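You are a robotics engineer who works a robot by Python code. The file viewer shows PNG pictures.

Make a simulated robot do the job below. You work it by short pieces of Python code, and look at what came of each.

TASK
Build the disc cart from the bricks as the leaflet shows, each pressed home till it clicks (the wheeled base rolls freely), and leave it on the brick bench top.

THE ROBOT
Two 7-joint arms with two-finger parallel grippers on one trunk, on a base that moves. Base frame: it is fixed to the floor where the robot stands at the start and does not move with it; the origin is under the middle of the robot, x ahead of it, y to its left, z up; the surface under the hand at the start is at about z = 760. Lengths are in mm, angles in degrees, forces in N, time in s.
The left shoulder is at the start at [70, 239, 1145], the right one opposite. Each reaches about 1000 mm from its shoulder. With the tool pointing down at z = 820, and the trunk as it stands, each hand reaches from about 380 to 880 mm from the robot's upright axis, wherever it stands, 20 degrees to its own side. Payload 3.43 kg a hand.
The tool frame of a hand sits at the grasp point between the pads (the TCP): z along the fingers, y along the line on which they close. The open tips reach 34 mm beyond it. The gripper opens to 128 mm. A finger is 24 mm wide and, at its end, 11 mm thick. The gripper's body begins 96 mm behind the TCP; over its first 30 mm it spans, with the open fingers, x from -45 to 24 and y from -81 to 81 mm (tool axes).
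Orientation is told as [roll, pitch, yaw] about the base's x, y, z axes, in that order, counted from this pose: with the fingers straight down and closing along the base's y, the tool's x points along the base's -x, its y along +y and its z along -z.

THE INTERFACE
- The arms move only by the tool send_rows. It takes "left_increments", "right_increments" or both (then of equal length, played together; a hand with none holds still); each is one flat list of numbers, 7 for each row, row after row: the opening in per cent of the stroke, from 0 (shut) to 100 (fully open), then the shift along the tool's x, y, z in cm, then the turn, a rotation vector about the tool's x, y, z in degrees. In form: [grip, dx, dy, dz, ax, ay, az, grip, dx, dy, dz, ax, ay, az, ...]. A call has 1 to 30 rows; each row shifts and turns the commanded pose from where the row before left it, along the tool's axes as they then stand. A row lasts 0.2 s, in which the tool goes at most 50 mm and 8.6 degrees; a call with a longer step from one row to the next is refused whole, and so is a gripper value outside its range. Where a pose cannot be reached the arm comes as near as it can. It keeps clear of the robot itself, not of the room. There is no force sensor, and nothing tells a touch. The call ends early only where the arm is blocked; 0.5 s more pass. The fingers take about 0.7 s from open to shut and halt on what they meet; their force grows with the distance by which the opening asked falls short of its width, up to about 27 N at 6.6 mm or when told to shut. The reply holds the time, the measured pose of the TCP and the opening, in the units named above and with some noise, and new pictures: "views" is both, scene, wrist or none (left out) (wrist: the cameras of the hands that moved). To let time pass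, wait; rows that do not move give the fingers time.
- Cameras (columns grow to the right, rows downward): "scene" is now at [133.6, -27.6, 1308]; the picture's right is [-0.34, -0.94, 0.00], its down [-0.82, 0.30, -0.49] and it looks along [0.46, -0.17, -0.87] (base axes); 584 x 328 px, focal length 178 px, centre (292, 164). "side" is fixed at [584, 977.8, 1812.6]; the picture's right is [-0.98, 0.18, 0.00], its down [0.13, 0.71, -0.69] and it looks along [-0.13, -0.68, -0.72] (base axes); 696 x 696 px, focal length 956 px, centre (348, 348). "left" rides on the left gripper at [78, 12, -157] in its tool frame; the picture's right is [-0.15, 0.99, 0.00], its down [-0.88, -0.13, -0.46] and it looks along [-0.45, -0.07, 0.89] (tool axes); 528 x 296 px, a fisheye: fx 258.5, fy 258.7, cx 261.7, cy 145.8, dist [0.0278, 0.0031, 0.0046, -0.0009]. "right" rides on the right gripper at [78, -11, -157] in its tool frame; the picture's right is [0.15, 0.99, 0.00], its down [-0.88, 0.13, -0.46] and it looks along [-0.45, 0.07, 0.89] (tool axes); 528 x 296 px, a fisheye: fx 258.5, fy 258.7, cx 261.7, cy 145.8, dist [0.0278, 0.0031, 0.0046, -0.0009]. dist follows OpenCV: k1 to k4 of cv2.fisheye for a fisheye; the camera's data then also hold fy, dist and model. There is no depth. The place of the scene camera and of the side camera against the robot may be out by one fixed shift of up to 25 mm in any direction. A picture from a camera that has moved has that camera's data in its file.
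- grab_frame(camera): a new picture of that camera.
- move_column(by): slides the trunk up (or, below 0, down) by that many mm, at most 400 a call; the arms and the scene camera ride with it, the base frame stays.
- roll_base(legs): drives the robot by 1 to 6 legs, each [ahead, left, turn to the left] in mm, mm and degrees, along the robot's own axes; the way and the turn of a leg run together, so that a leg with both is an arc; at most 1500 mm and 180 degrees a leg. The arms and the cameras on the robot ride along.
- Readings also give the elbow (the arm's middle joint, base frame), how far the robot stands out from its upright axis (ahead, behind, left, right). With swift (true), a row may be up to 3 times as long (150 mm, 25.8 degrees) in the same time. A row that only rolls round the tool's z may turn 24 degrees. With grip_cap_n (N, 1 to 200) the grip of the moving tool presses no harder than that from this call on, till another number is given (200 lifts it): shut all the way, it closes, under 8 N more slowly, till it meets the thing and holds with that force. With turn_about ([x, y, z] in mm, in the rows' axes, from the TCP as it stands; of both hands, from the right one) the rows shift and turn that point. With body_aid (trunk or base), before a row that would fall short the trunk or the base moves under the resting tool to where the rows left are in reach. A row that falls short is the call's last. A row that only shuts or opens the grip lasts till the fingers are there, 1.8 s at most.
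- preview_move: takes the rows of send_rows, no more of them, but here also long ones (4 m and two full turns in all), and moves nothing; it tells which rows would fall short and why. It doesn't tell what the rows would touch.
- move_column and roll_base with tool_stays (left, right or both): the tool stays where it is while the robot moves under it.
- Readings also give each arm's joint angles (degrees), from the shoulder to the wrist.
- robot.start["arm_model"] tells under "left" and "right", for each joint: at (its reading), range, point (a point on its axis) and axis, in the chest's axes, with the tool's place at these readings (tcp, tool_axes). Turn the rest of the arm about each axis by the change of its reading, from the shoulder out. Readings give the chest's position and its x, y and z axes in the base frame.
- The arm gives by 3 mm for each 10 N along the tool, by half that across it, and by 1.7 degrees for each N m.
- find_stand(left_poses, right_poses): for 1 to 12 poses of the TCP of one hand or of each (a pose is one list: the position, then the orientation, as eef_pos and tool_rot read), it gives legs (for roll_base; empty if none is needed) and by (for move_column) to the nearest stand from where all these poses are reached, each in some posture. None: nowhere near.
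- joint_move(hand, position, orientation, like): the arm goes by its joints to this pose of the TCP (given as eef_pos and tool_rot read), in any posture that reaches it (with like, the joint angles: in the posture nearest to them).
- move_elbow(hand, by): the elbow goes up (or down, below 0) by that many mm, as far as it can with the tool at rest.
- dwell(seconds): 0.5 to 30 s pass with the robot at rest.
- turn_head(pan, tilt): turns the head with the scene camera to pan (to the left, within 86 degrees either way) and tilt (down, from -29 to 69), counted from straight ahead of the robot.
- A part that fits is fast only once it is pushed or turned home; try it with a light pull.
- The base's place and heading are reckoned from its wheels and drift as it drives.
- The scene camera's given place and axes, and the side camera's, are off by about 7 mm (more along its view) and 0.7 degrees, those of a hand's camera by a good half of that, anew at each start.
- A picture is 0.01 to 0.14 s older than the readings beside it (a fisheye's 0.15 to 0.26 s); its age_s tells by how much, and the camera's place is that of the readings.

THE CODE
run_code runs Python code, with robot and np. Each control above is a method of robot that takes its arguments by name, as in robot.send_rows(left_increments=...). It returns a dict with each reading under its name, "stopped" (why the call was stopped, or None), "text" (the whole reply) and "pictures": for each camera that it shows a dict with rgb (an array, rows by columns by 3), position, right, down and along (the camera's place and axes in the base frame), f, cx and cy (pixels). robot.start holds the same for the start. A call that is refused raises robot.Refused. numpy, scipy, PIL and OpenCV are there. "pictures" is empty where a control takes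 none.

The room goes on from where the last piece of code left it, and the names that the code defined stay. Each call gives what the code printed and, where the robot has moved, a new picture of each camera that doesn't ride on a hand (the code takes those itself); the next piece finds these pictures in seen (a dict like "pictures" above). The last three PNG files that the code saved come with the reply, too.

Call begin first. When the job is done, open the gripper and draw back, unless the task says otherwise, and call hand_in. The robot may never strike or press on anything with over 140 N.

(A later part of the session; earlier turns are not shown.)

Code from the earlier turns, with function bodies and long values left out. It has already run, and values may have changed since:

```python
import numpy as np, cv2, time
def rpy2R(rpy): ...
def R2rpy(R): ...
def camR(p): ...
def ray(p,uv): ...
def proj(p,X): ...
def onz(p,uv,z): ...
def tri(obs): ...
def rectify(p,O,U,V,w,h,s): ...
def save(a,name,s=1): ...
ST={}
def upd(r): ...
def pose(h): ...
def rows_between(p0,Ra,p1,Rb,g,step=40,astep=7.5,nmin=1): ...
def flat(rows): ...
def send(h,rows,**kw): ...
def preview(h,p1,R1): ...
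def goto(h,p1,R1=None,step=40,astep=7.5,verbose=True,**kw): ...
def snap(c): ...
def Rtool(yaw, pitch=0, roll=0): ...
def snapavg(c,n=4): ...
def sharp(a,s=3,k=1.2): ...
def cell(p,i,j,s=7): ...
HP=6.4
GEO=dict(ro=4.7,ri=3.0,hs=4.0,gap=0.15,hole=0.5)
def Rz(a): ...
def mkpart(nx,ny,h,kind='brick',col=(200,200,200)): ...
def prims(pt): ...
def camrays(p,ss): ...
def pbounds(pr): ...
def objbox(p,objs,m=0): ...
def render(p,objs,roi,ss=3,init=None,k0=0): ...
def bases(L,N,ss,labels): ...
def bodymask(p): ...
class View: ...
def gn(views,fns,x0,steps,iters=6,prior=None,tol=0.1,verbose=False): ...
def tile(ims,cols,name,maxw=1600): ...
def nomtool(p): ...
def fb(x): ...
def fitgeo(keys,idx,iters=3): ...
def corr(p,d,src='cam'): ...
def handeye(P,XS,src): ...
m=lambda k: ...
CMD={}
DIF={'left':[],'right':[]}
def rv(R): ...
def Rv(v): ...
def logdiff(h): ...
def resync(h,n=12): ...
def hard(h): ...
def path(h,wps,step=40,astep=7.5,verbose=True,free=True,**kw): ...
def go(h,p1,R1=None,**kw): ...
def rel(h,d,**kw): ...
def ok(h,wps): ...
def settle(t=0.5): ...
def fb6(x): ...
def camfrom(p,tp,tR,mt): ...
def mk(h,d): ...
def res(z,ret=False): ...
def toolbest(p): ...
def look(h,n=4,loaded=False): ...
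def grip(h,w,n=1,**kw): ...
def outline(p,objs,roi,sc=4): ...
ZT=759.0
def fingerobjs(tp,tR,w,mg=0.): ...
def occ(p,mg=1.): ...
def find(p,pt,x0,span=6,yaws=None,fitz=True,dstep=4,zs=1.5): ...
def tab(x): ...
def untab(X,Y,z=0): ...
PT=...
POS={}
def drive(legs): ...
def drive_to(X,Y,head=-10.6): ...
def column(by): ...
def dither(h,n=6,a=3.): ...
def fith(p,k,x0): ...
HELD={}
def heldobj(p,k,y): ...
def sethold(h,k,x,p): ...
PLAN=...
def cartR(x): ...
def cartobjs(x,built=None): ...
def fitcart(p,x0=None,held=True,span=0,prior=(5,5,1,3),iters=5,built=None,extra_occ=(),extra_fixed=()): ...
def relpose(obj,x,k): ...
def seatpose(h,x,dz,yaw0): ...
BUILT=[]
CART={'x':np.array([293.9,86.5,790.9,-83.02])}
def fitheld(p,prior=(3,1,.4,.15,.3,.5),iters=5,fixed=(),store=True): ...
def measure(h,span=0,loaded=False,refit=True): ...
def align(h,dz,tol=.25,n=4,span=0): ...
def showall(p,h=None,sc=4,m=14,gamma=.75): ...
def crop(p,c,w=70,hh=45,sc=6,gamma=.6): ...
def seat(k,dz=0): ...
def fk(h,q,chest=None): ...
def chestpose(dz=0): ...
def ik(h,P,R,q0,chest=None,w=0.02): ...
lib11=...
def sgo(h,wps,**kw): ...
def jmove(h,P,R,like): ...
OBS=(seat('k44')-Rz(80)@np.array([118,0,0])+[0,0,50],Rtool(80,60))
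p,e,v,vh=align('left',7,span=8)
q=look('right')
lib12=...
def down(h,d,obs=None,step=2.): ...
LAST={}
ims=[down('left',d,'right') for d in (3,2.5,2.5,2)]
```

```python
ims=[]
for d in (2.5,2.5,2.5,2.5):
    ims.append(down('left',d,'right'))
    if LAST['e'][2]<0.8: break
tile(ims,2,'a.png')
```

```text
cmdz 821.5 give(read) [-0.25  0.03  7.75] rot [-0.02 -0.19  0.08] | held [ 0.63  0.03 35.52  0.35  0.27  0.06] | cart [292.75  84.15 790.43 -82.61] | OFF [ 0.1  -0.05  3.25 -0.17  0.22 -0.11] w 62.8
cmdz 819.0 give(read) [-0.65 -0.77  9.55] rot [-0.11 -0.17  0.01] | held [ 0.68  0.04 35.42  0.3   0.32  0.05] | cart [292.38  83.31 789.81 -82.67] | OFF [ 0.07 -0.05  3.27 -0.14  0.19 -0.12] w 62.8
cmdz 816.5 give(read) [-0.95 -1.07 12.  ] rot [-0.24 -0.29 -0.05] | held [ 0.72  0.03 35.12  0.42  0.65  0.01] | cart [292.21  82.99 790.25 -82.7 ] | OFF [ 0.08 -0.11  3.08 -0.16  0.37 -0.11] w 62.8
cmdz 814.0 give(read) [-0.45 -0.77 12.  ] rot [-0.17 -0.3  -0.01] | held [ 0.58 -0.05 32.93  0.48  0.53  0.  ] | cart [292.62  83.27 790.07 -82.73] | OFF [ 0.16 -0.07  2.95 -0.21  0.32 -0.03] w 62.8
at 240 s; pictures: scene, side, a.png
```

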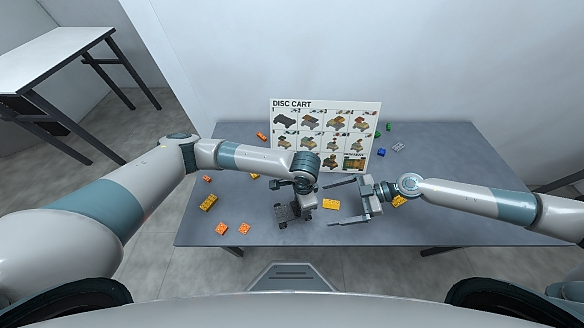

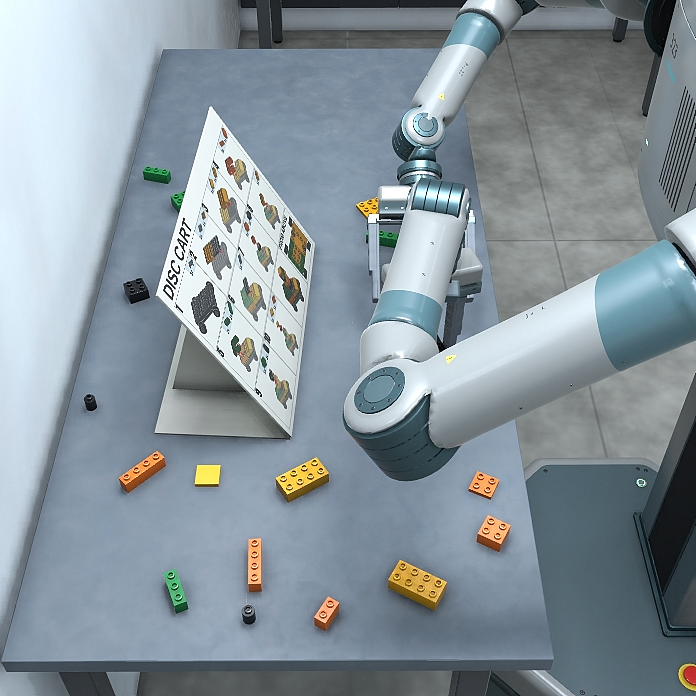

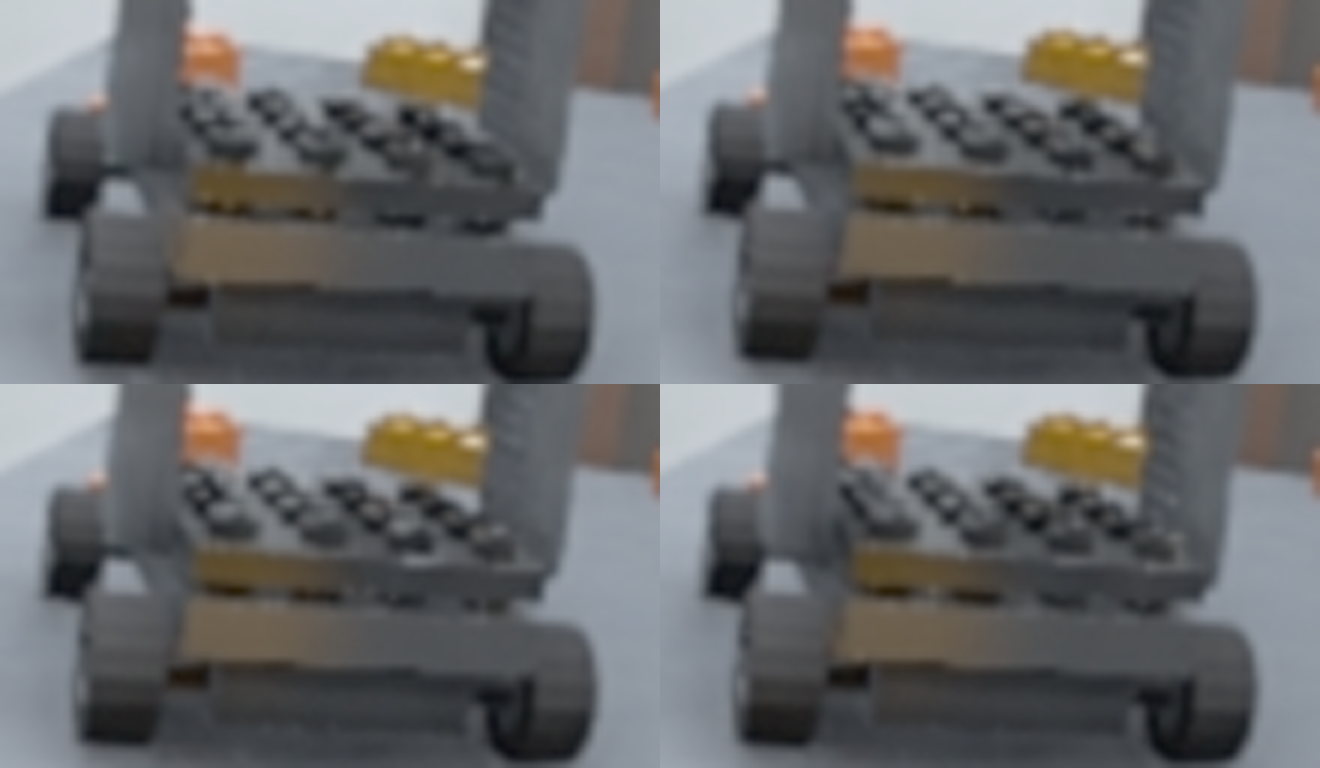

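```python
lib13=r'''
def fitpart(p,k,x,e0=None,prior=(1,1,3,1.5,1.5,1),built=None):
    """pose of loose part k near its seat, relative to cart pose x"""
    Rc=cartR(x); b=[j for j in (BUILT if built is None else built) if j!=k]
    def fn(e): return [(PT[k],Rc@Rv(e[3:]),x[:3]+Rc@(np.array(PLAN[k],float)+e[:3]))],None
    e0=np.zeros(6) if e0 is None else np.array(e0,float)
    v=View(p,objbox(p,fn(e0)[0],7),fixed=cartobjs(x,b),occl=occ(p,1.5))
    e,H=gn([v],[fn],e0,[.3,.3,.5,1,1,0 if PT[k]['kind']=='round' else .7],7,prior=prior)
    return e,v,fn(e)[0]
def check(p,k,e0=None,span=0,cprior=(5,5,2,3),prior=(1,1,3,1.5,1.5,1)):
    b=[j for j in BUILT if j!=k]; x=CART['x'].copy(); e=np.zeros(6) if e0 is None else np.array(e0,float)
    for it in range(2):
        Rc=cartR(x); o=[(PT[k],Rc@Rv(e[3:]),x[:3]+Rc@(np.array(PLAN[k],float)+e[:3]))]
        if it==0:
            old=PLAN[k]; PLAN[k]=tuple(np.array(old)+e[:3])
            try: x,v0=fitcart(p,x,held=False,span=span,built=b+[k],prior=cprior)
            finally: PLAN[k]=old
        else: x,v0=fitcart(p,x,held=False,built=b,extra_fixed=o,prior=cprior)
        e,v,o=fitpart(p,k,x,e,prior=prior)
    print('check',k,'cart',x,'OFF',e,'%.2f %.2f'%(v0.score,v.score)); return x,e,v
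'''
open('lib13.py','w').write(lib13); exec(lib13)
h='left'
rel(h,[0,0,12],step=3,free=False)
grip(h,78); HELD.pop(h)
rel(h,[0,0,22],step=8)
p=look(h); x,e,v=check(p,'k44',[0,0,3,0,0,0]); CART['x']=x
grip(h,0)
top=seat('k44',e[2]+HP+GEO['hs']); print('top',top)
go(h,top+[0,0,34+3],Rtool(x[3]),step=8)
q=look('right'); p=look(h)
save(v.pic(5),'a.png'); save(crop(q,seat('k44')),'b.png'); save(showall(p),'c.png')
```

```text
left cmd [297.02  51.66 825.95] [  0.     0.   -82.75] diff [-0.22 -0.26 -0.45  0.04 -0.3  -0.05] q [59.9, 12.1, -93.2, 117.5, 59.0, -95.3, 32.2]
left cmd [297.02  51.66 847.95] [  0.     0.   -82.75] diff [-0.22  2.14 -1.95  0.15 -0.38 -0.05] q [61.3, 12.0, -91.7, 119.1, 61.3, -97.1, 33.2]
check k44 cart [292.62  84.14 791.03 -82.83] OFF [-0.12 -0.06  3.26 -0.3   0.43 -0.04] 0.75 0.70
top [296.61  52.39 804.5 ]
left cmd [296.61  52.39 841.5 ] [  0.     0.   -82.83] diff [-0.31  1.71 -1.2   0.4   0.05  0.03] q [60.8, 12.0, -92.1, 118.7, 60.8, -96.7, 33.0]
at 247 s; pictures: scene, side, a.png, b.png, c.png
```

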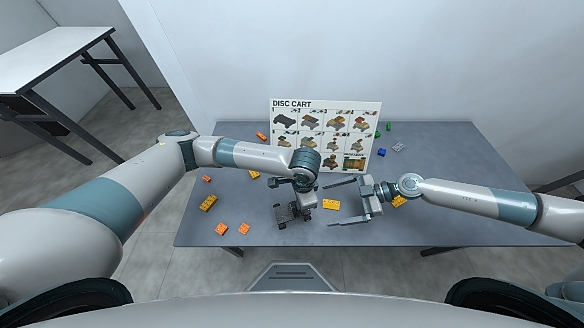

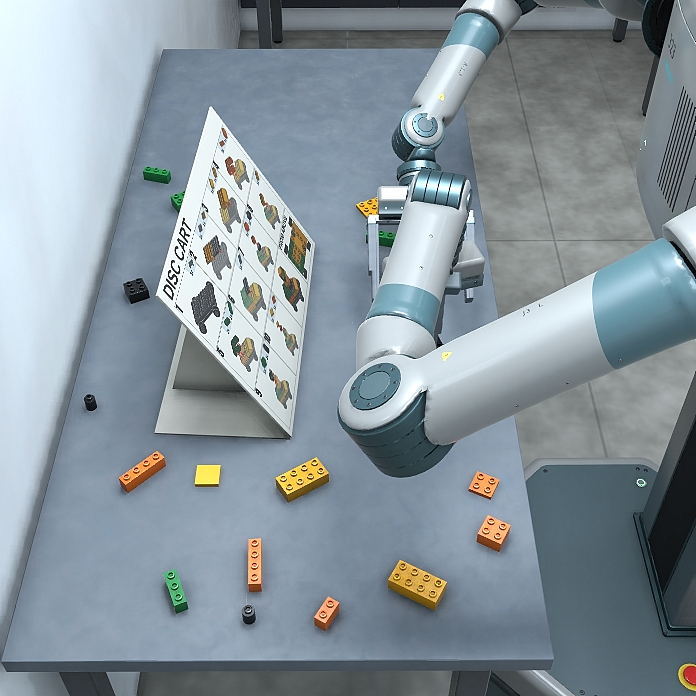

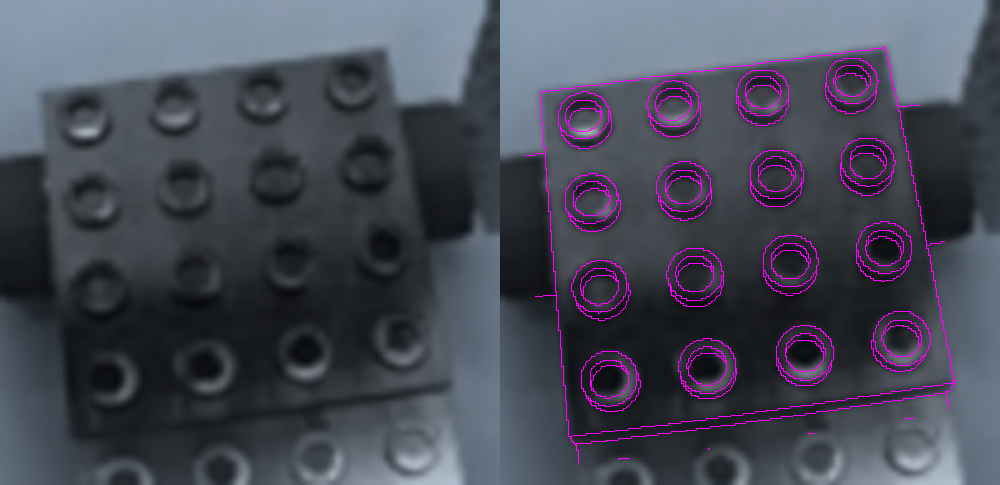

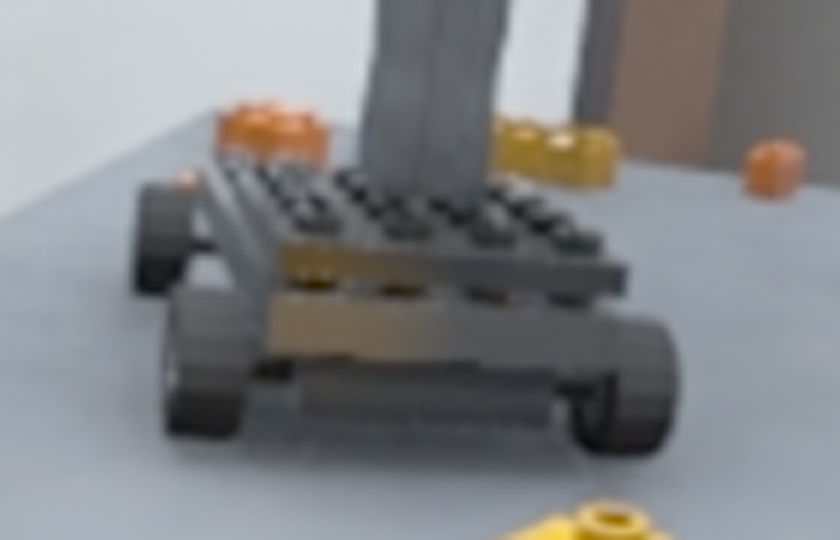

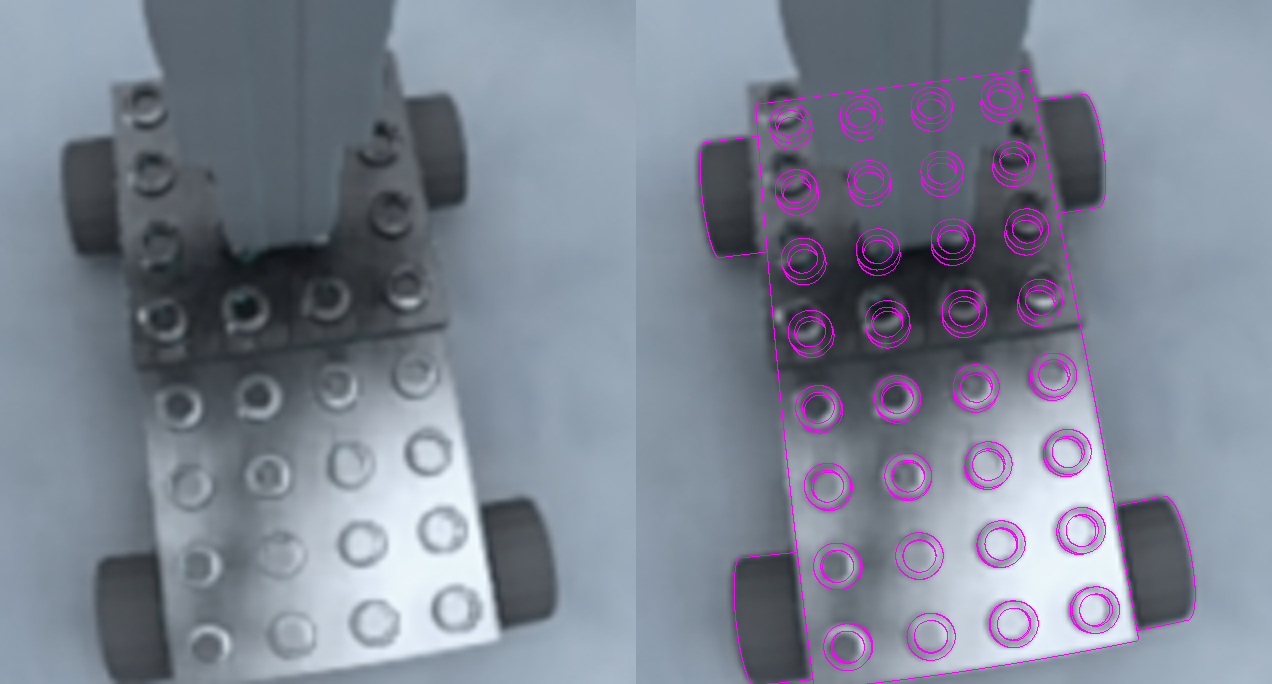

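```python
def push(h,d,k,obs='right',step=2.):
    rel(h,[0,0,-d],step=step,free=False,verbose=False)
    p=look(h,loaded=True); LAST['p']=p
    print('cmdz %.1f'%CMD[h][0][2],'z %.1f'%p['P'][2],'give',p['P']-CMD[h][0],'rot',rv(p['R']@CMD[h][1].T),'w',p['w'])
    if obs:
        q=look(obs); LAST['q']=q; return crop(q,seat(k),55,32,5)
ims=[]
for d in (7,7,3,3,3):
    ims.append(push('left',d,'k44'))
    if LAST['p']['P'][2]<835.8: break
tile(ims,3,'a.png',1700)
```

```text
cmdz 834.5 z 839.7 give [-1.25 -0.35  5.15] rot [ 0.01 -0.05  0.03] w 0.2
cmdz 827.5 z 838.7 give [-0.95 -0.3  11.2 ] rot [-0.04 -0.03 -0.08] w 0.2
cmdz 824.5 z 838.8 give [-0.6  -2.2  14.25] rot [-0.26 -0.11 -0.02] w 0.2
cmdz 821.5 z 836.4 give [-0.8  -1.75 14.9 ] rot [-0.12 -0.06 -0.08] w 0.2
cmdz 818.5 z 836.4 give [-0.8 -1.7 17.9] rot [-0.16 -0.08 -0.09] w 0.2
at 256 s; pictures: scene, side, a.png
```

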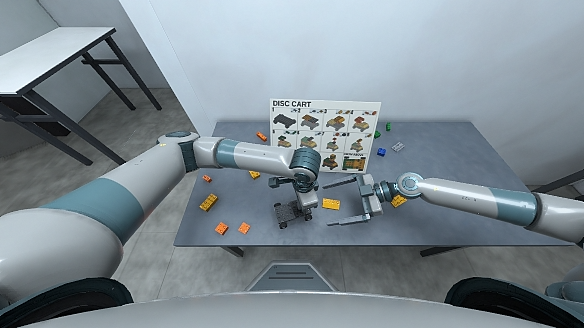

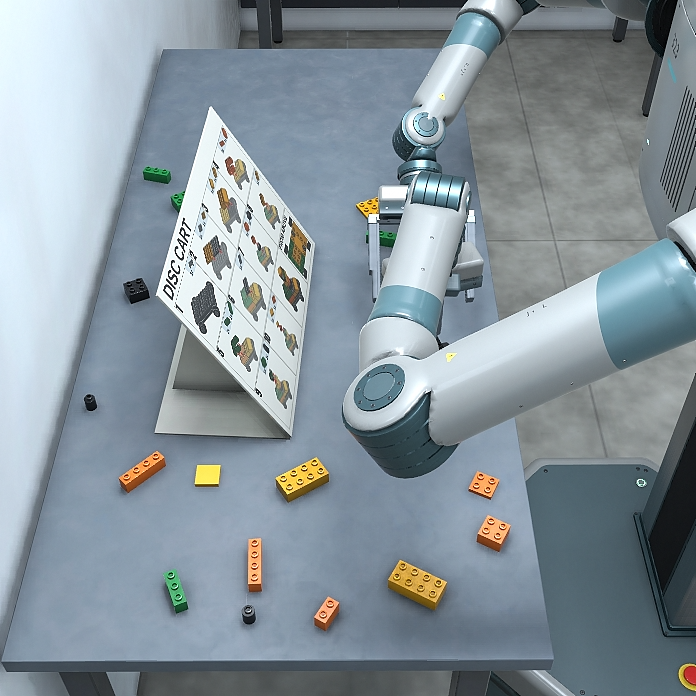

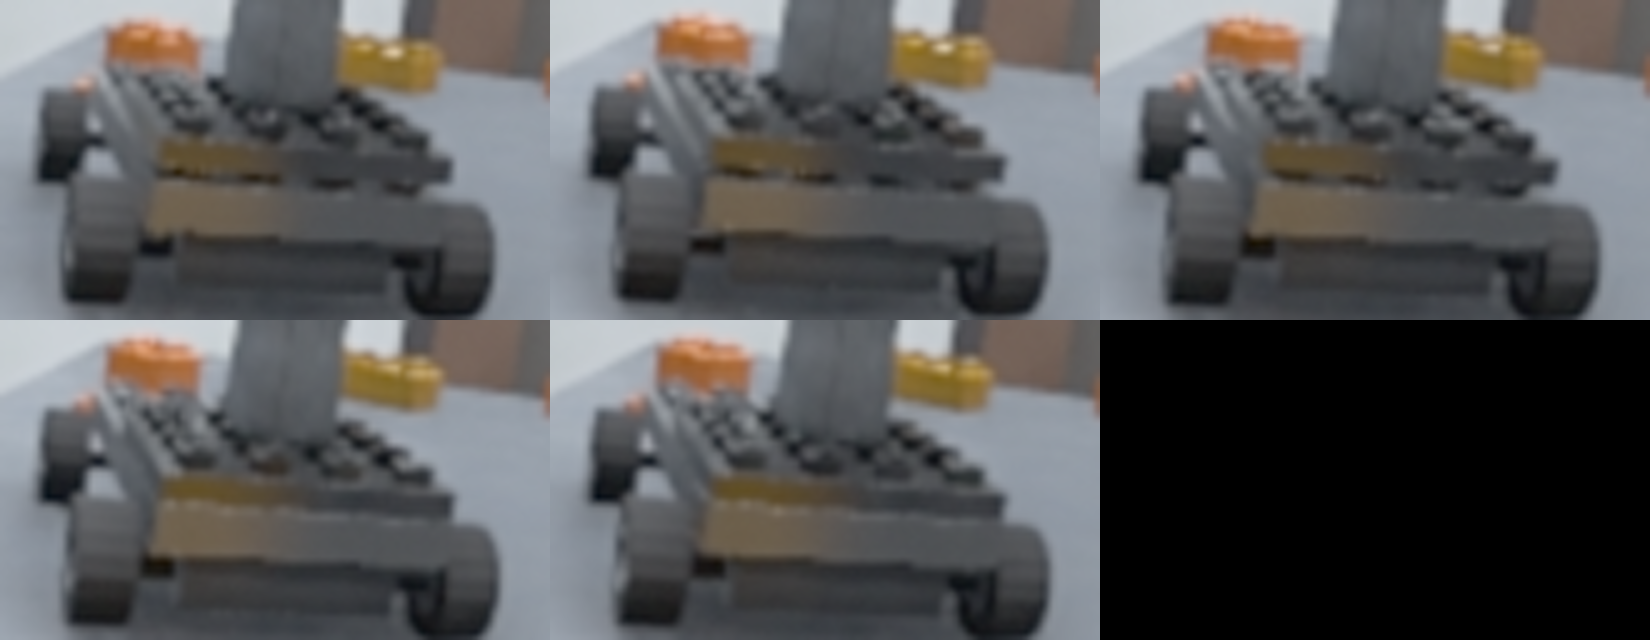

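```python
ims=[crop(LAST['q'],seat('k44'),45,25,8)]
push('left',4,'k44'); ims.append(crop(LAST['q'],seat('k44'),45,25,8))
rel(h,[0,0,24],step=4,free=False); rel(h,[0,0,12],step=8); grip(h,90)
q=look('right',8); ims.append(crop(q,seat('k44'),45,25,8))
p=look(h); x,e,v=check(p,'k44',[0,0,0,0,0,0]); CART['x']=x
x2,e2,v2=check(q,'k44',[0,0,0,0,0,0],span=4,cprior=(5,5,3,1),prior=(.2,.2,3,1,1,.2))
ims.append(v2.pic(4))
tile(ims,2,'a.png',1700)
```

```text
cmdz 814.5 z 835.8 give [ 0.2  -2.55 21.25] rot [-0.22 -0.1  -0.09] w 0.2
left cmd [296.61  52.39 838.5 ] [  0.     0.   -82.83] diff [ 0.69  1.41 -1.6   0.31 -0.06  0.03] q [60.5, 12.1, -92.2, 118.4, 60.4, -96.6, 32.7]
left cmd [296.61  52.39 850.5 ] [  0.     0.   -82.83] diff [ 0.59  0.61 -0.9   0.32 -0.16  0.03] q [61.3, 11.9, -91.3, 119.3, 61.7, -97.6, 33.3]
check k44 cart [292.99  83.33 790.92 -82.88] OFF [-0.09  0.02  0.12 -0.37  0.01 -0.08] 0.76 0.64
check k44 cart [292.48  85.21 790.86 -82.87] OFF [-0.39  0.23 -0.07 -0.15 -0.38 -0.22] 0.66 0.82
at 263 s; pictures: scene, side, a.png
```

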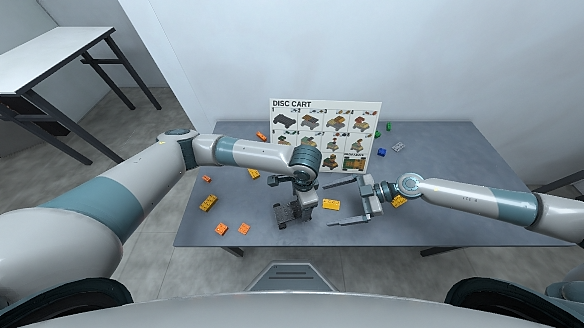

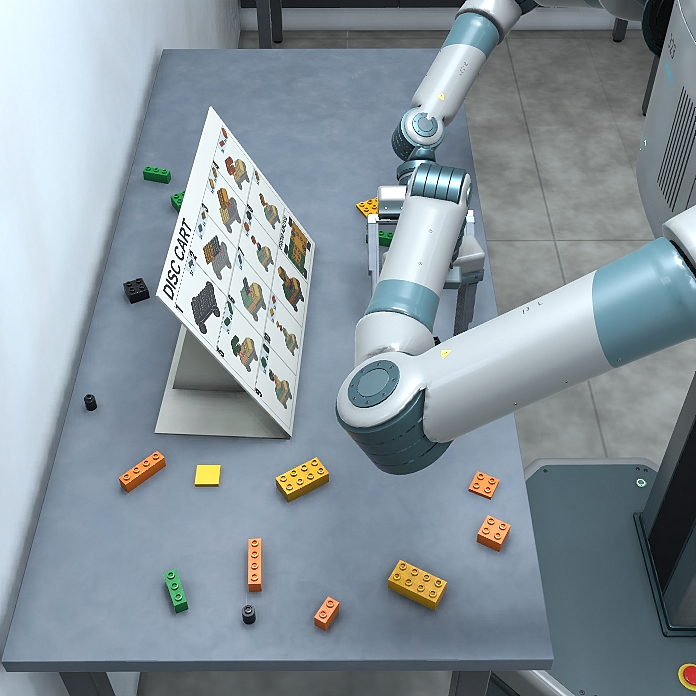

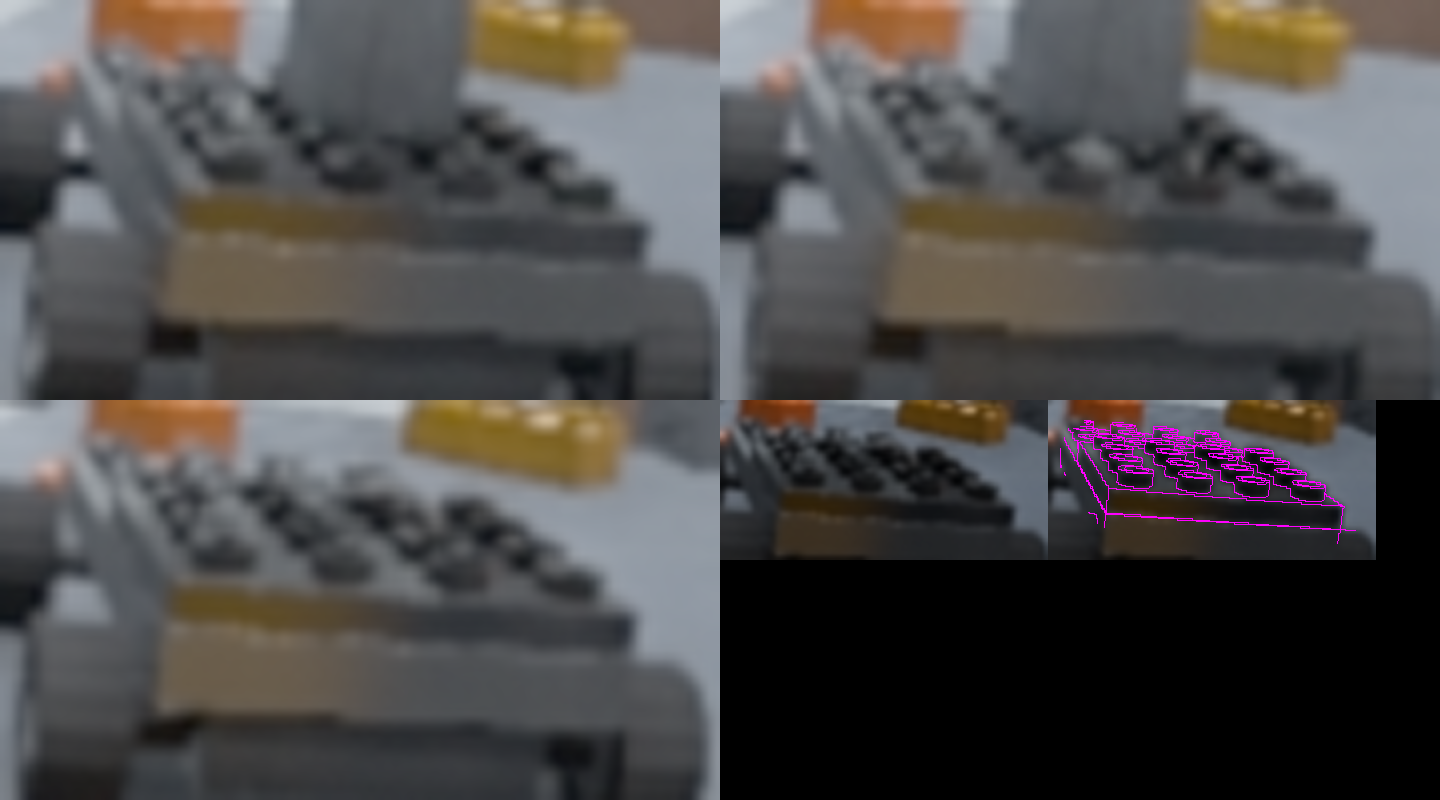

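```python
lib14=r'''
def curyaw(h):
    R=CMD[h][1]; return np.degrees(np.arctan2(-R[0,1],R[1,1]))
def j7(h,yaw):
    s=1 if h=='left' else -1; d=(yaw-curyaw(h)+180)%360-180; j=ST[h+'_joint angles'][6]
    d=min((d,d-360,d+360),key=lambda d:abs(j+s*d)); return d,j+s*d
def travel(h,P,yaw,ztop=900,R=None,via=(),dyaw=None,vstep=25):
    p0,Ra=CMD[h]; P=np.array(P,float); d=j7(h,yaw)[0] if dyaw is None else dyaw; y0=curyaw(h); wps=[]
    zt=max(ztop,P[2])
    if p0[2]<zt-1: wps.append((np.r_[p0[:2],zt],Ra,vstep))
    pts=[np.r_[p0[:2],max(p0[2],zt)]]+[np.array(v,float) for v in via]+[np.r_[P[:2],zt]]
    Ls=np.r_[0,np.cumsum([np.linalg.norm(b-a)+1 for a,b in zip(pts,pts[1:])])]; fr=sorted(set(np.r_[Ls[1:]/Ls[-1],[1/3,2/3]]))
    for f in fr:
        q=np.array([np.interp(f*Ls[-1],Ls,[p[i] for p in pts]) for i in range(3)]); wps.append((q,Rtool(y0+d*f)))
    Rf=Rtool(yaw) if R is None else R; wps[-1]=(wps[-1][0],Rf)
    if zt>P[2]+.5: wps.append((P,Rf,vstep))
    return sgo(h,wps)
def locate(h,k,span=8,yaws=None):
    p=look(h); x0=POS[k].copy(); x0[2]=ZT-.5
    x,v=find(p,PT[k],x0,span=span,yaws=yaws,zs=1.0); POS[k]=x; LAST['p']=p; LAST['v']=v
    print('found',k,x,'score %.2f'%v.score,'in tool',p['R'].T@(x[:3]-p['P'])); return x
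def grasp(h,k,dy,tip,w,xoff=0.,lift=40,yaw=None):
    """dy: tool yaw minus part yaw; tip: finger tip height over the part's bottom; xoff: part centre along tool x"""
    def tgt(x,z):
        R=Rtool(x[3]+dy if yaw is None else yaw); return np.r_[x[:2],z]-R@np.array([xoff,0,0]),R
    if abs(ST[h+'_width']-w)>1.5: grip(h,w)
    x=POS[k]; P_,R_=tgt(x,x[2]+34.5+PT[k]['h']+GEO['hs']+6); sgo(h,[(P_,R_,20)],verbose=False)
    x=locate(h,k,span=0); p=LAST['p']; P_,R_=tgt(x,x[2]+34.5+tip); P_=P_+(p['cp']-p['P'])
    sgo(h,[(np.r_[P_[:2],CMD[h][0][2]],R_),(P_,R_,8)],verbose=False)
    grip(h,0); p=look(h); x,v=find(p,PT[k],x,span=0,zs=.5); y=sethold(h,k,x,p); y[3:5]=0; print('gripped',k,'w',p['w'],y,'%.2f'%v.score)
    rel(h,[0,0,lift],step=12,verbose=False)
    p=look(h); y,v2=fitheld(p); HELD[h]['y0'][[0,1,2,5]]=y[[0,1,2,5]]; print('lifted w',p['w'],y,'%.2f'%v2.score); LAST['p']=p
    return v2.pic(5)
'''
open('lib14.py','w').write(lib14); exec(lib14)
BUILT.append('k44')
travel('left',[330,330,930],-60,930)
k=POS['y44']
sgo('right',[(CMD['right'][0]+[0,-50,60],None),([290,-250,930],Rtool(110,30)),([k[0],k[1],900],Rtool(k[3]+180-45))])
for a in range(4): print(k[3]+90*a,j7('right',k[3]+90*a))
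```

```text
left cmd [330. 330. 930.] [  0.   0. -60.] diff [ 0.7   2.1  -0.2  -0.01  0.22 -0.1 ] q [67.0, 56.6, -84.4, 144.1, 71.7, -92.0, 36.6]
right cmd [ 278.64 -340.8   900.  ] [  0.     0.   152.43] diff [ 0.16  2.4  -0.3   0.27  0.08  0.07] q [60.9, 76.5, -79.1, 123.4, -105.1, 79.1, 64.9]
17.425754078952327 (np.float64(225.0), np.float64(-160.1))
107.42575407895232 (np.float64(-45.0), np.float64(109.9))
197.42575407895234 (np.float64(45.0), np.float64(19.900000000000006))
287.4257540789523 (np.float64(135.0), np.float64(-70.1))
at 270 s; pictures: scene, side
```

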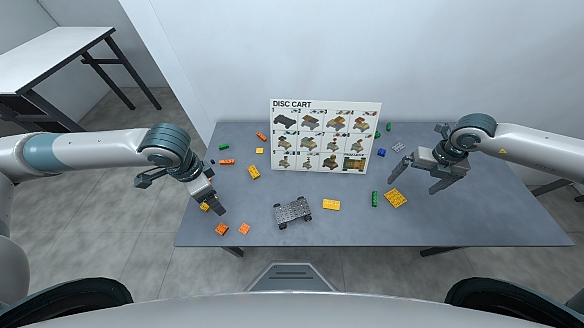

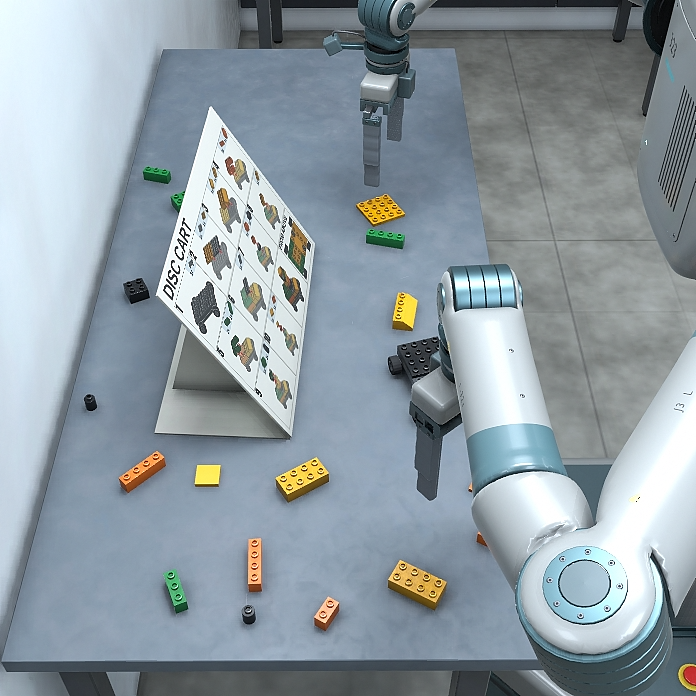

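```python
h='right'; k=POS['y44']
grip(h,90)
sgo(h,[([k[0],k[1],850],Rtool(k[3]+90))]); print(np.mean(DIF[h],0),len(DIF[h]))
locate(h,'y44'); im0=LAST['v'].pic(4)
im=grasp(h,'y44',90,1.3,80)
tile([im0,im],1,'a.png')
```

```text
right cmd [ 278.64 -340.8   850.  ] [  0.     0.   107.43] diff [-2.44 -1.1   0.    0.1   0.03 -0.23] q [56.3, 74.6, -81.1, 120.4, -110.0, 74.3, 110.3]
[-0.76  0.61 -0.18  0.1   0.05  0.02] 4
found y44 [ 281.01 -339.22  759.36   17.41] score 0.85 in tool [-0.36 -3.28 90.54]
found y44 [ 282.09 -339.    759.24   17.42] score 0.80 in tool [ 0.63 -1.59 50.83]
gripped y44 w 62.7 [-0.09  0.27 35.66  0.    0.    0.02] 0.81
lifted w 62.7 [ 0.04  0.26 35.4  -0.04  0.71 -0.03] 0.79
at 280 s; pictures: scene, side, a.png
```

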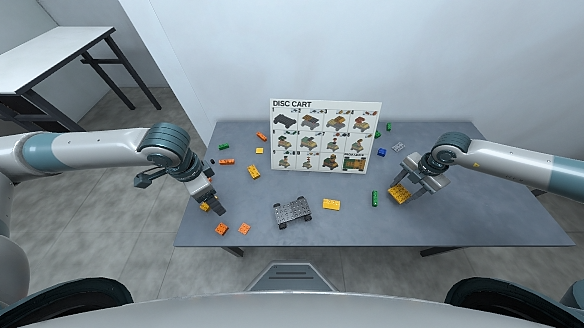

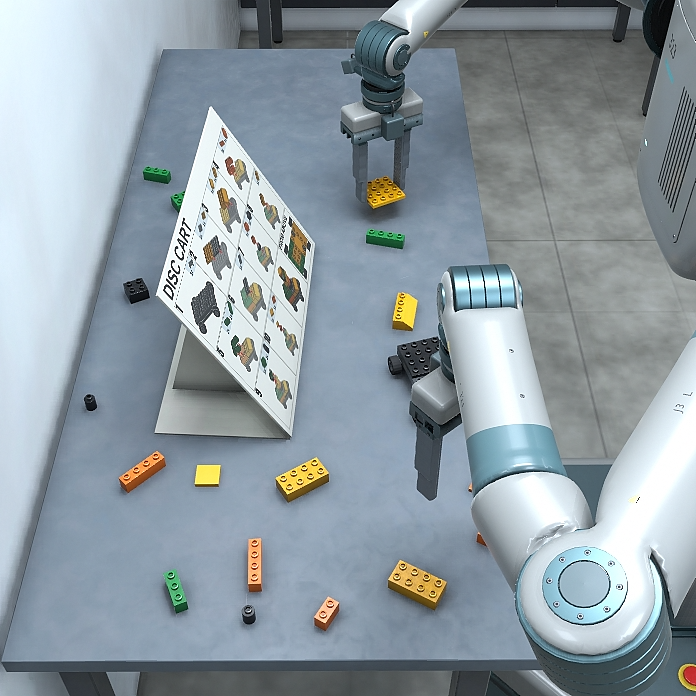

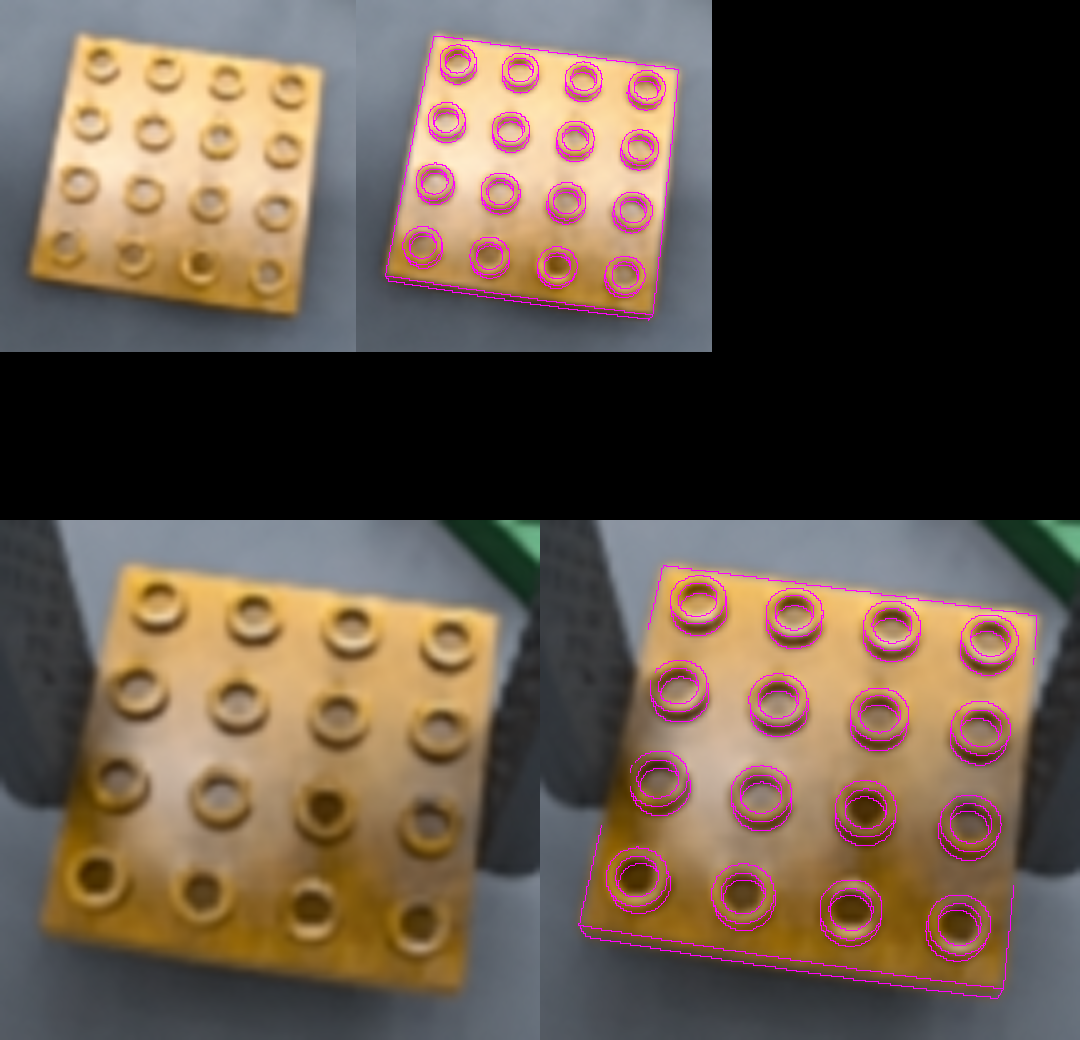

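```python
lib15=r'''
def align(h,dz,off=(0,0),tol=.25,n=4,span=0,ztol=.7):
    off=np.array(off,float)
    for i in range(n):
        p,e,v,vh=measure(h,span=span if i==0 else 0); LAST.update(p=p,e=e,v=v,vh=vh)
        if np.abs(e[:2]-off).max()<tol and abs(e[2]-dz)<ztol and abs(e[5])<.3: break
        if i==n-1: break
        shift(h,np.r_[off,dz]-e[:3],-e[5]*(1 if i==0 else .7),.85 if i>0 else 1)
    return e
def shift(h,d,dyaw=0,g=1):
    d=np.array(d,float)*[g,g,1]; dR=Rz(dyaw); c=CMD[h][0]+CMD[h][1]@HELD[h]['y'][:3] if h in HELD else CMD[h][0]
    P_=c+dR@(CMD[h][0]-c)+Rz(CART['x'][3])@d
    wps=[(P_,dR@CMD[h][1],8)]
    if d[2]<-3: wps=[(np.r_[P_[:2],CMD[h][0][2]],dR@CMD[h][1],8)]+wps
    path(h,wps,verbose=False)
def bring(h,yaw,dz,ztop=900,via=(),off=(0,0)):
    Hd=HELD[h]; y=Hd['y'].copy(); Hd['y'][3:5]=Hd['y0'][3:5]
    P_,R_=seatpose(h,CART['x'],dz,yaw); Hd['y']=y
    P_=P_+Rz(CART['x'][3])@np.r_[off,0]
    yw=np.degrees(np.arctan2(-R_[0,1],R_[1,1]))
    travel(h,P_,yw,ztop,R=R_,via=via)
'''
open('lib15.py','w').write(lib15); exec(lib15)
sgo('left',[([400,440,930],None)])
bring('right',97,22,880)
e=align('right',12,off=(-1,0),span=8,n=2)
save(showall(LAST['p'],'right'),'a.png')
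```

```text
left cmd [400. 440. 930.] [  0.   0. -60.] diff [-1.    0.1  -0.3  -0.04 -0.14 -0.2 ] q [66.9, 72.6, -81.7, 132.7, 75.3, -84.4, 10.4]
PREVIEW right hand would fall short: row 14 (row 14: joint 6, 7 at its end (1 is at the shoulder); short by 10.0 mm and 0.0 degrees; another posture of the arm reaches the last pose; with body_aid the robot looks for a place from which the rows are in reach)
Traceback (most recent call last):
  File "code39", line 26, in <module>
    bring('right',97,22,880)
    ~~~~~^^^^^^^^^^^^^^^^^^^
RuntimeError: preview failed
at 282 s; pictures: scene, side
```

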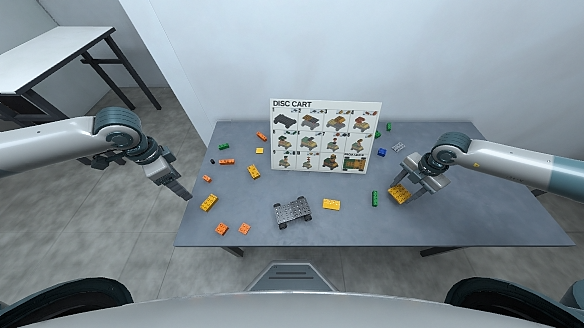

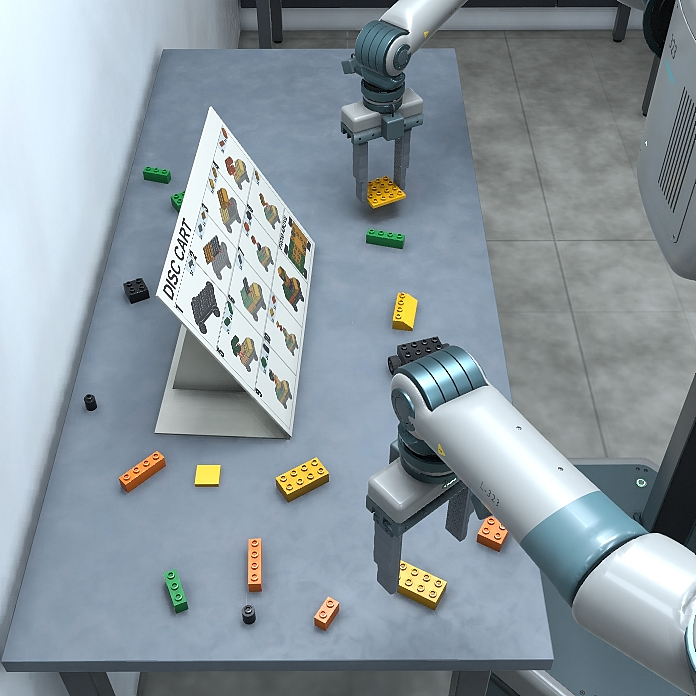

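```python
print(j7('right',-83))
bring('right',-83,22,880)
e=align('right',12,off=(-1,0),span=8,n=2)
save(showall(LAST['p'],'right'),'a.png')
```

```text
(np.float64(169.57938122373514), np.float64(-59.57938122373514))
right cmd [288.77 115.01 848.31] [  0.     0.   -82.91] diff [-0.07 -0.11  1.09  0.29  0.14 -0.09] q [70.3, 12.1, -102.0, 123.3, -115.0, 87.3, 6.4]
held [ 0.13  0.24 35.    0.01  0.57  0.  ] cart [293.94  84.14 790.94 -82.82] 0.86 | OFF [ 0.56 -1.22 22.69 -0.18  0.72 -0.06]
held [ 0.2   0.24 34.98 -0.03  0.5  -0.01] cart [293.95  84.26 790.33 -82.82] 0.86 | OFF [-1.14  0.01 12.44  0.01  0.71 -0.03]
at 291 s; pictures: scene, side, a.png
```

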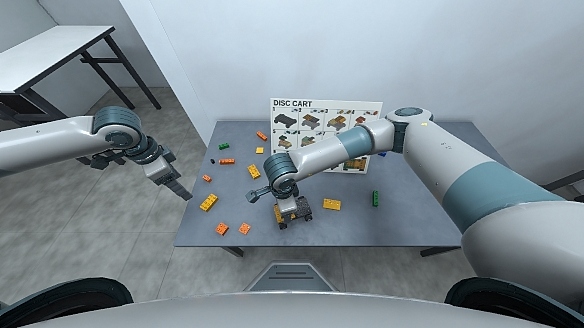

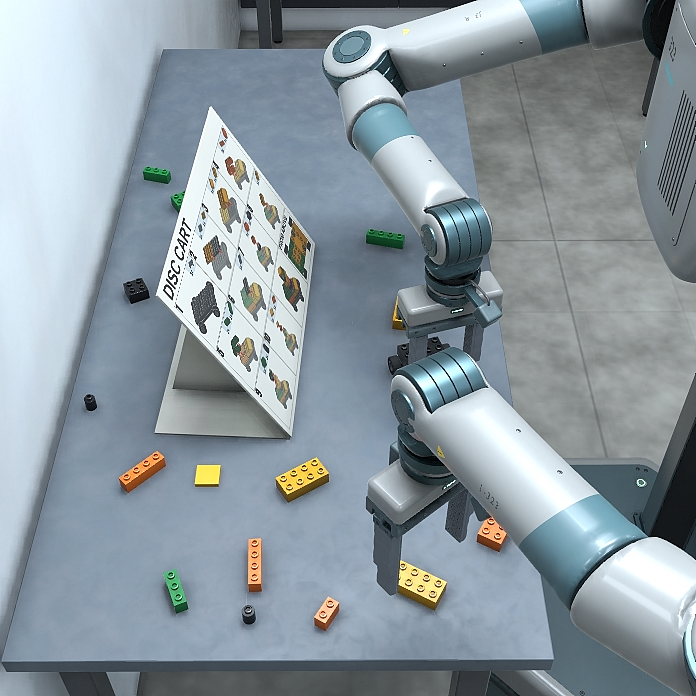

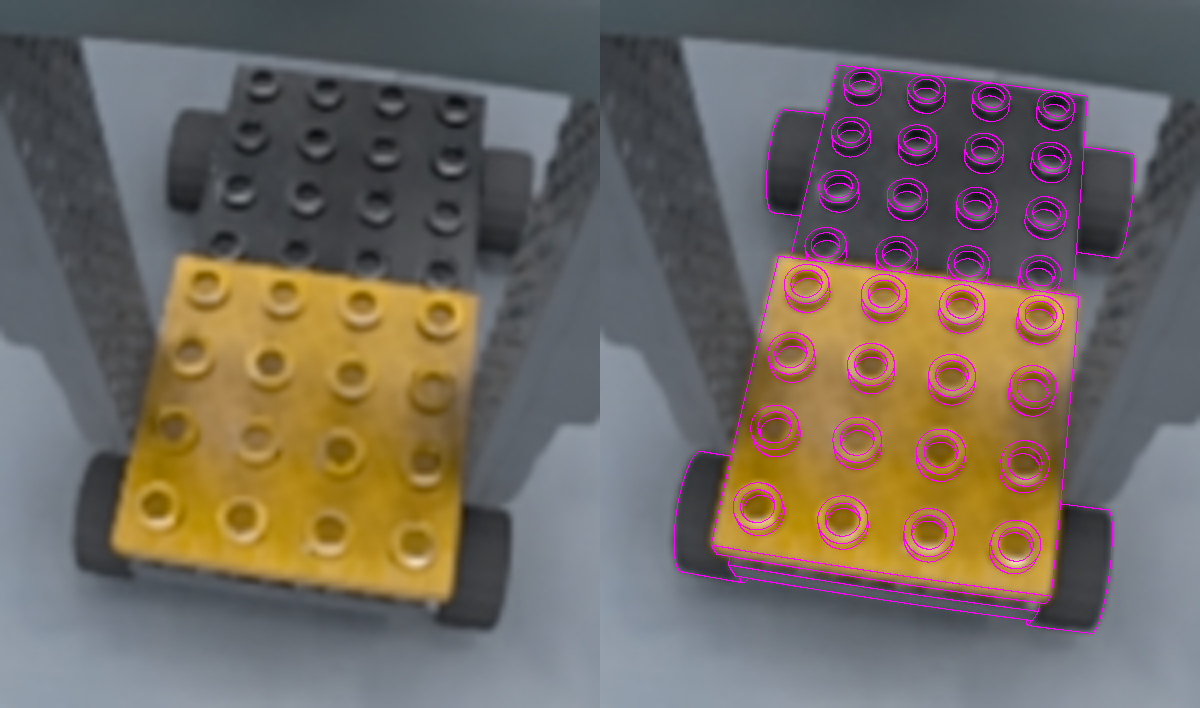

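```python
h='right'
shift(h,[0,0,5.3-e[2]])
e=align(h,5.0,off=(-.1,0),n=3)
for d in (2.5,3,3): down(h,d)
save(showall(LAST['p'],'right'),'a.png')
```

```text
held [ 0.14  0.26 35.06 -0.07  0.57 -0.04] cart [293.4   84.74 790.91 -82.82] 0.85 | OFF [-0.4   0.85  5.09 -0.04  0.8  -0.01]
held [ 0.18  0.23 35.01 -0.01  0.52 -0.  ] cart [293.49  84.65 790.72 -82.82] 0.85 | OFF [-0.42 -0.37  5.27 -0.05  0.77 -0.01]
held [ 0.15  0.25 35.03 -0.02  0.61 -0.01] cart [293.41  84.33 790.96 -82.86] 0.85 | OFF [-0.16  0.02  4.7  -0.06  0.77 -0.01]
cmdz 827.6 give(read) [-0.71 -0.05  3.08] rot [ 0.09  0.07 -0.06] | held [ 0.14  0.25 35.02 -0.03  0.69 -0.02] | cart [292.75  84.38 791.47 -82.88] | OFF [-0.12  0.04  4.21 -0.02  0.79  0.01] w 62.7
cmdz 824.6 give(read) [-0.76  0.3   5.93] rot [ 0.07  0.04 -0.06] | held [ 0.15  0.26 35.   -0.11  0.7  -0.02] | cart [292.7   84.71 791.42 -82.88] | OFF [-0.12  0.07  4.13  0.08  0.78  0.01] w 62.7
cmdz 821.6 give(read) [-0.46  1.45  8.58] rot [ 0.11 -0.02 -0.05] | held [ 0.17  0.24 34.99 -0.12  0.54 -0.02] | cart [293.02  85.82 791.26 -82.9 ] | OFF [-0.21  0.06  3.95  0.15  0.65  0.04] w 62.7
at 298 s; pictures: scene, side, a.png
```

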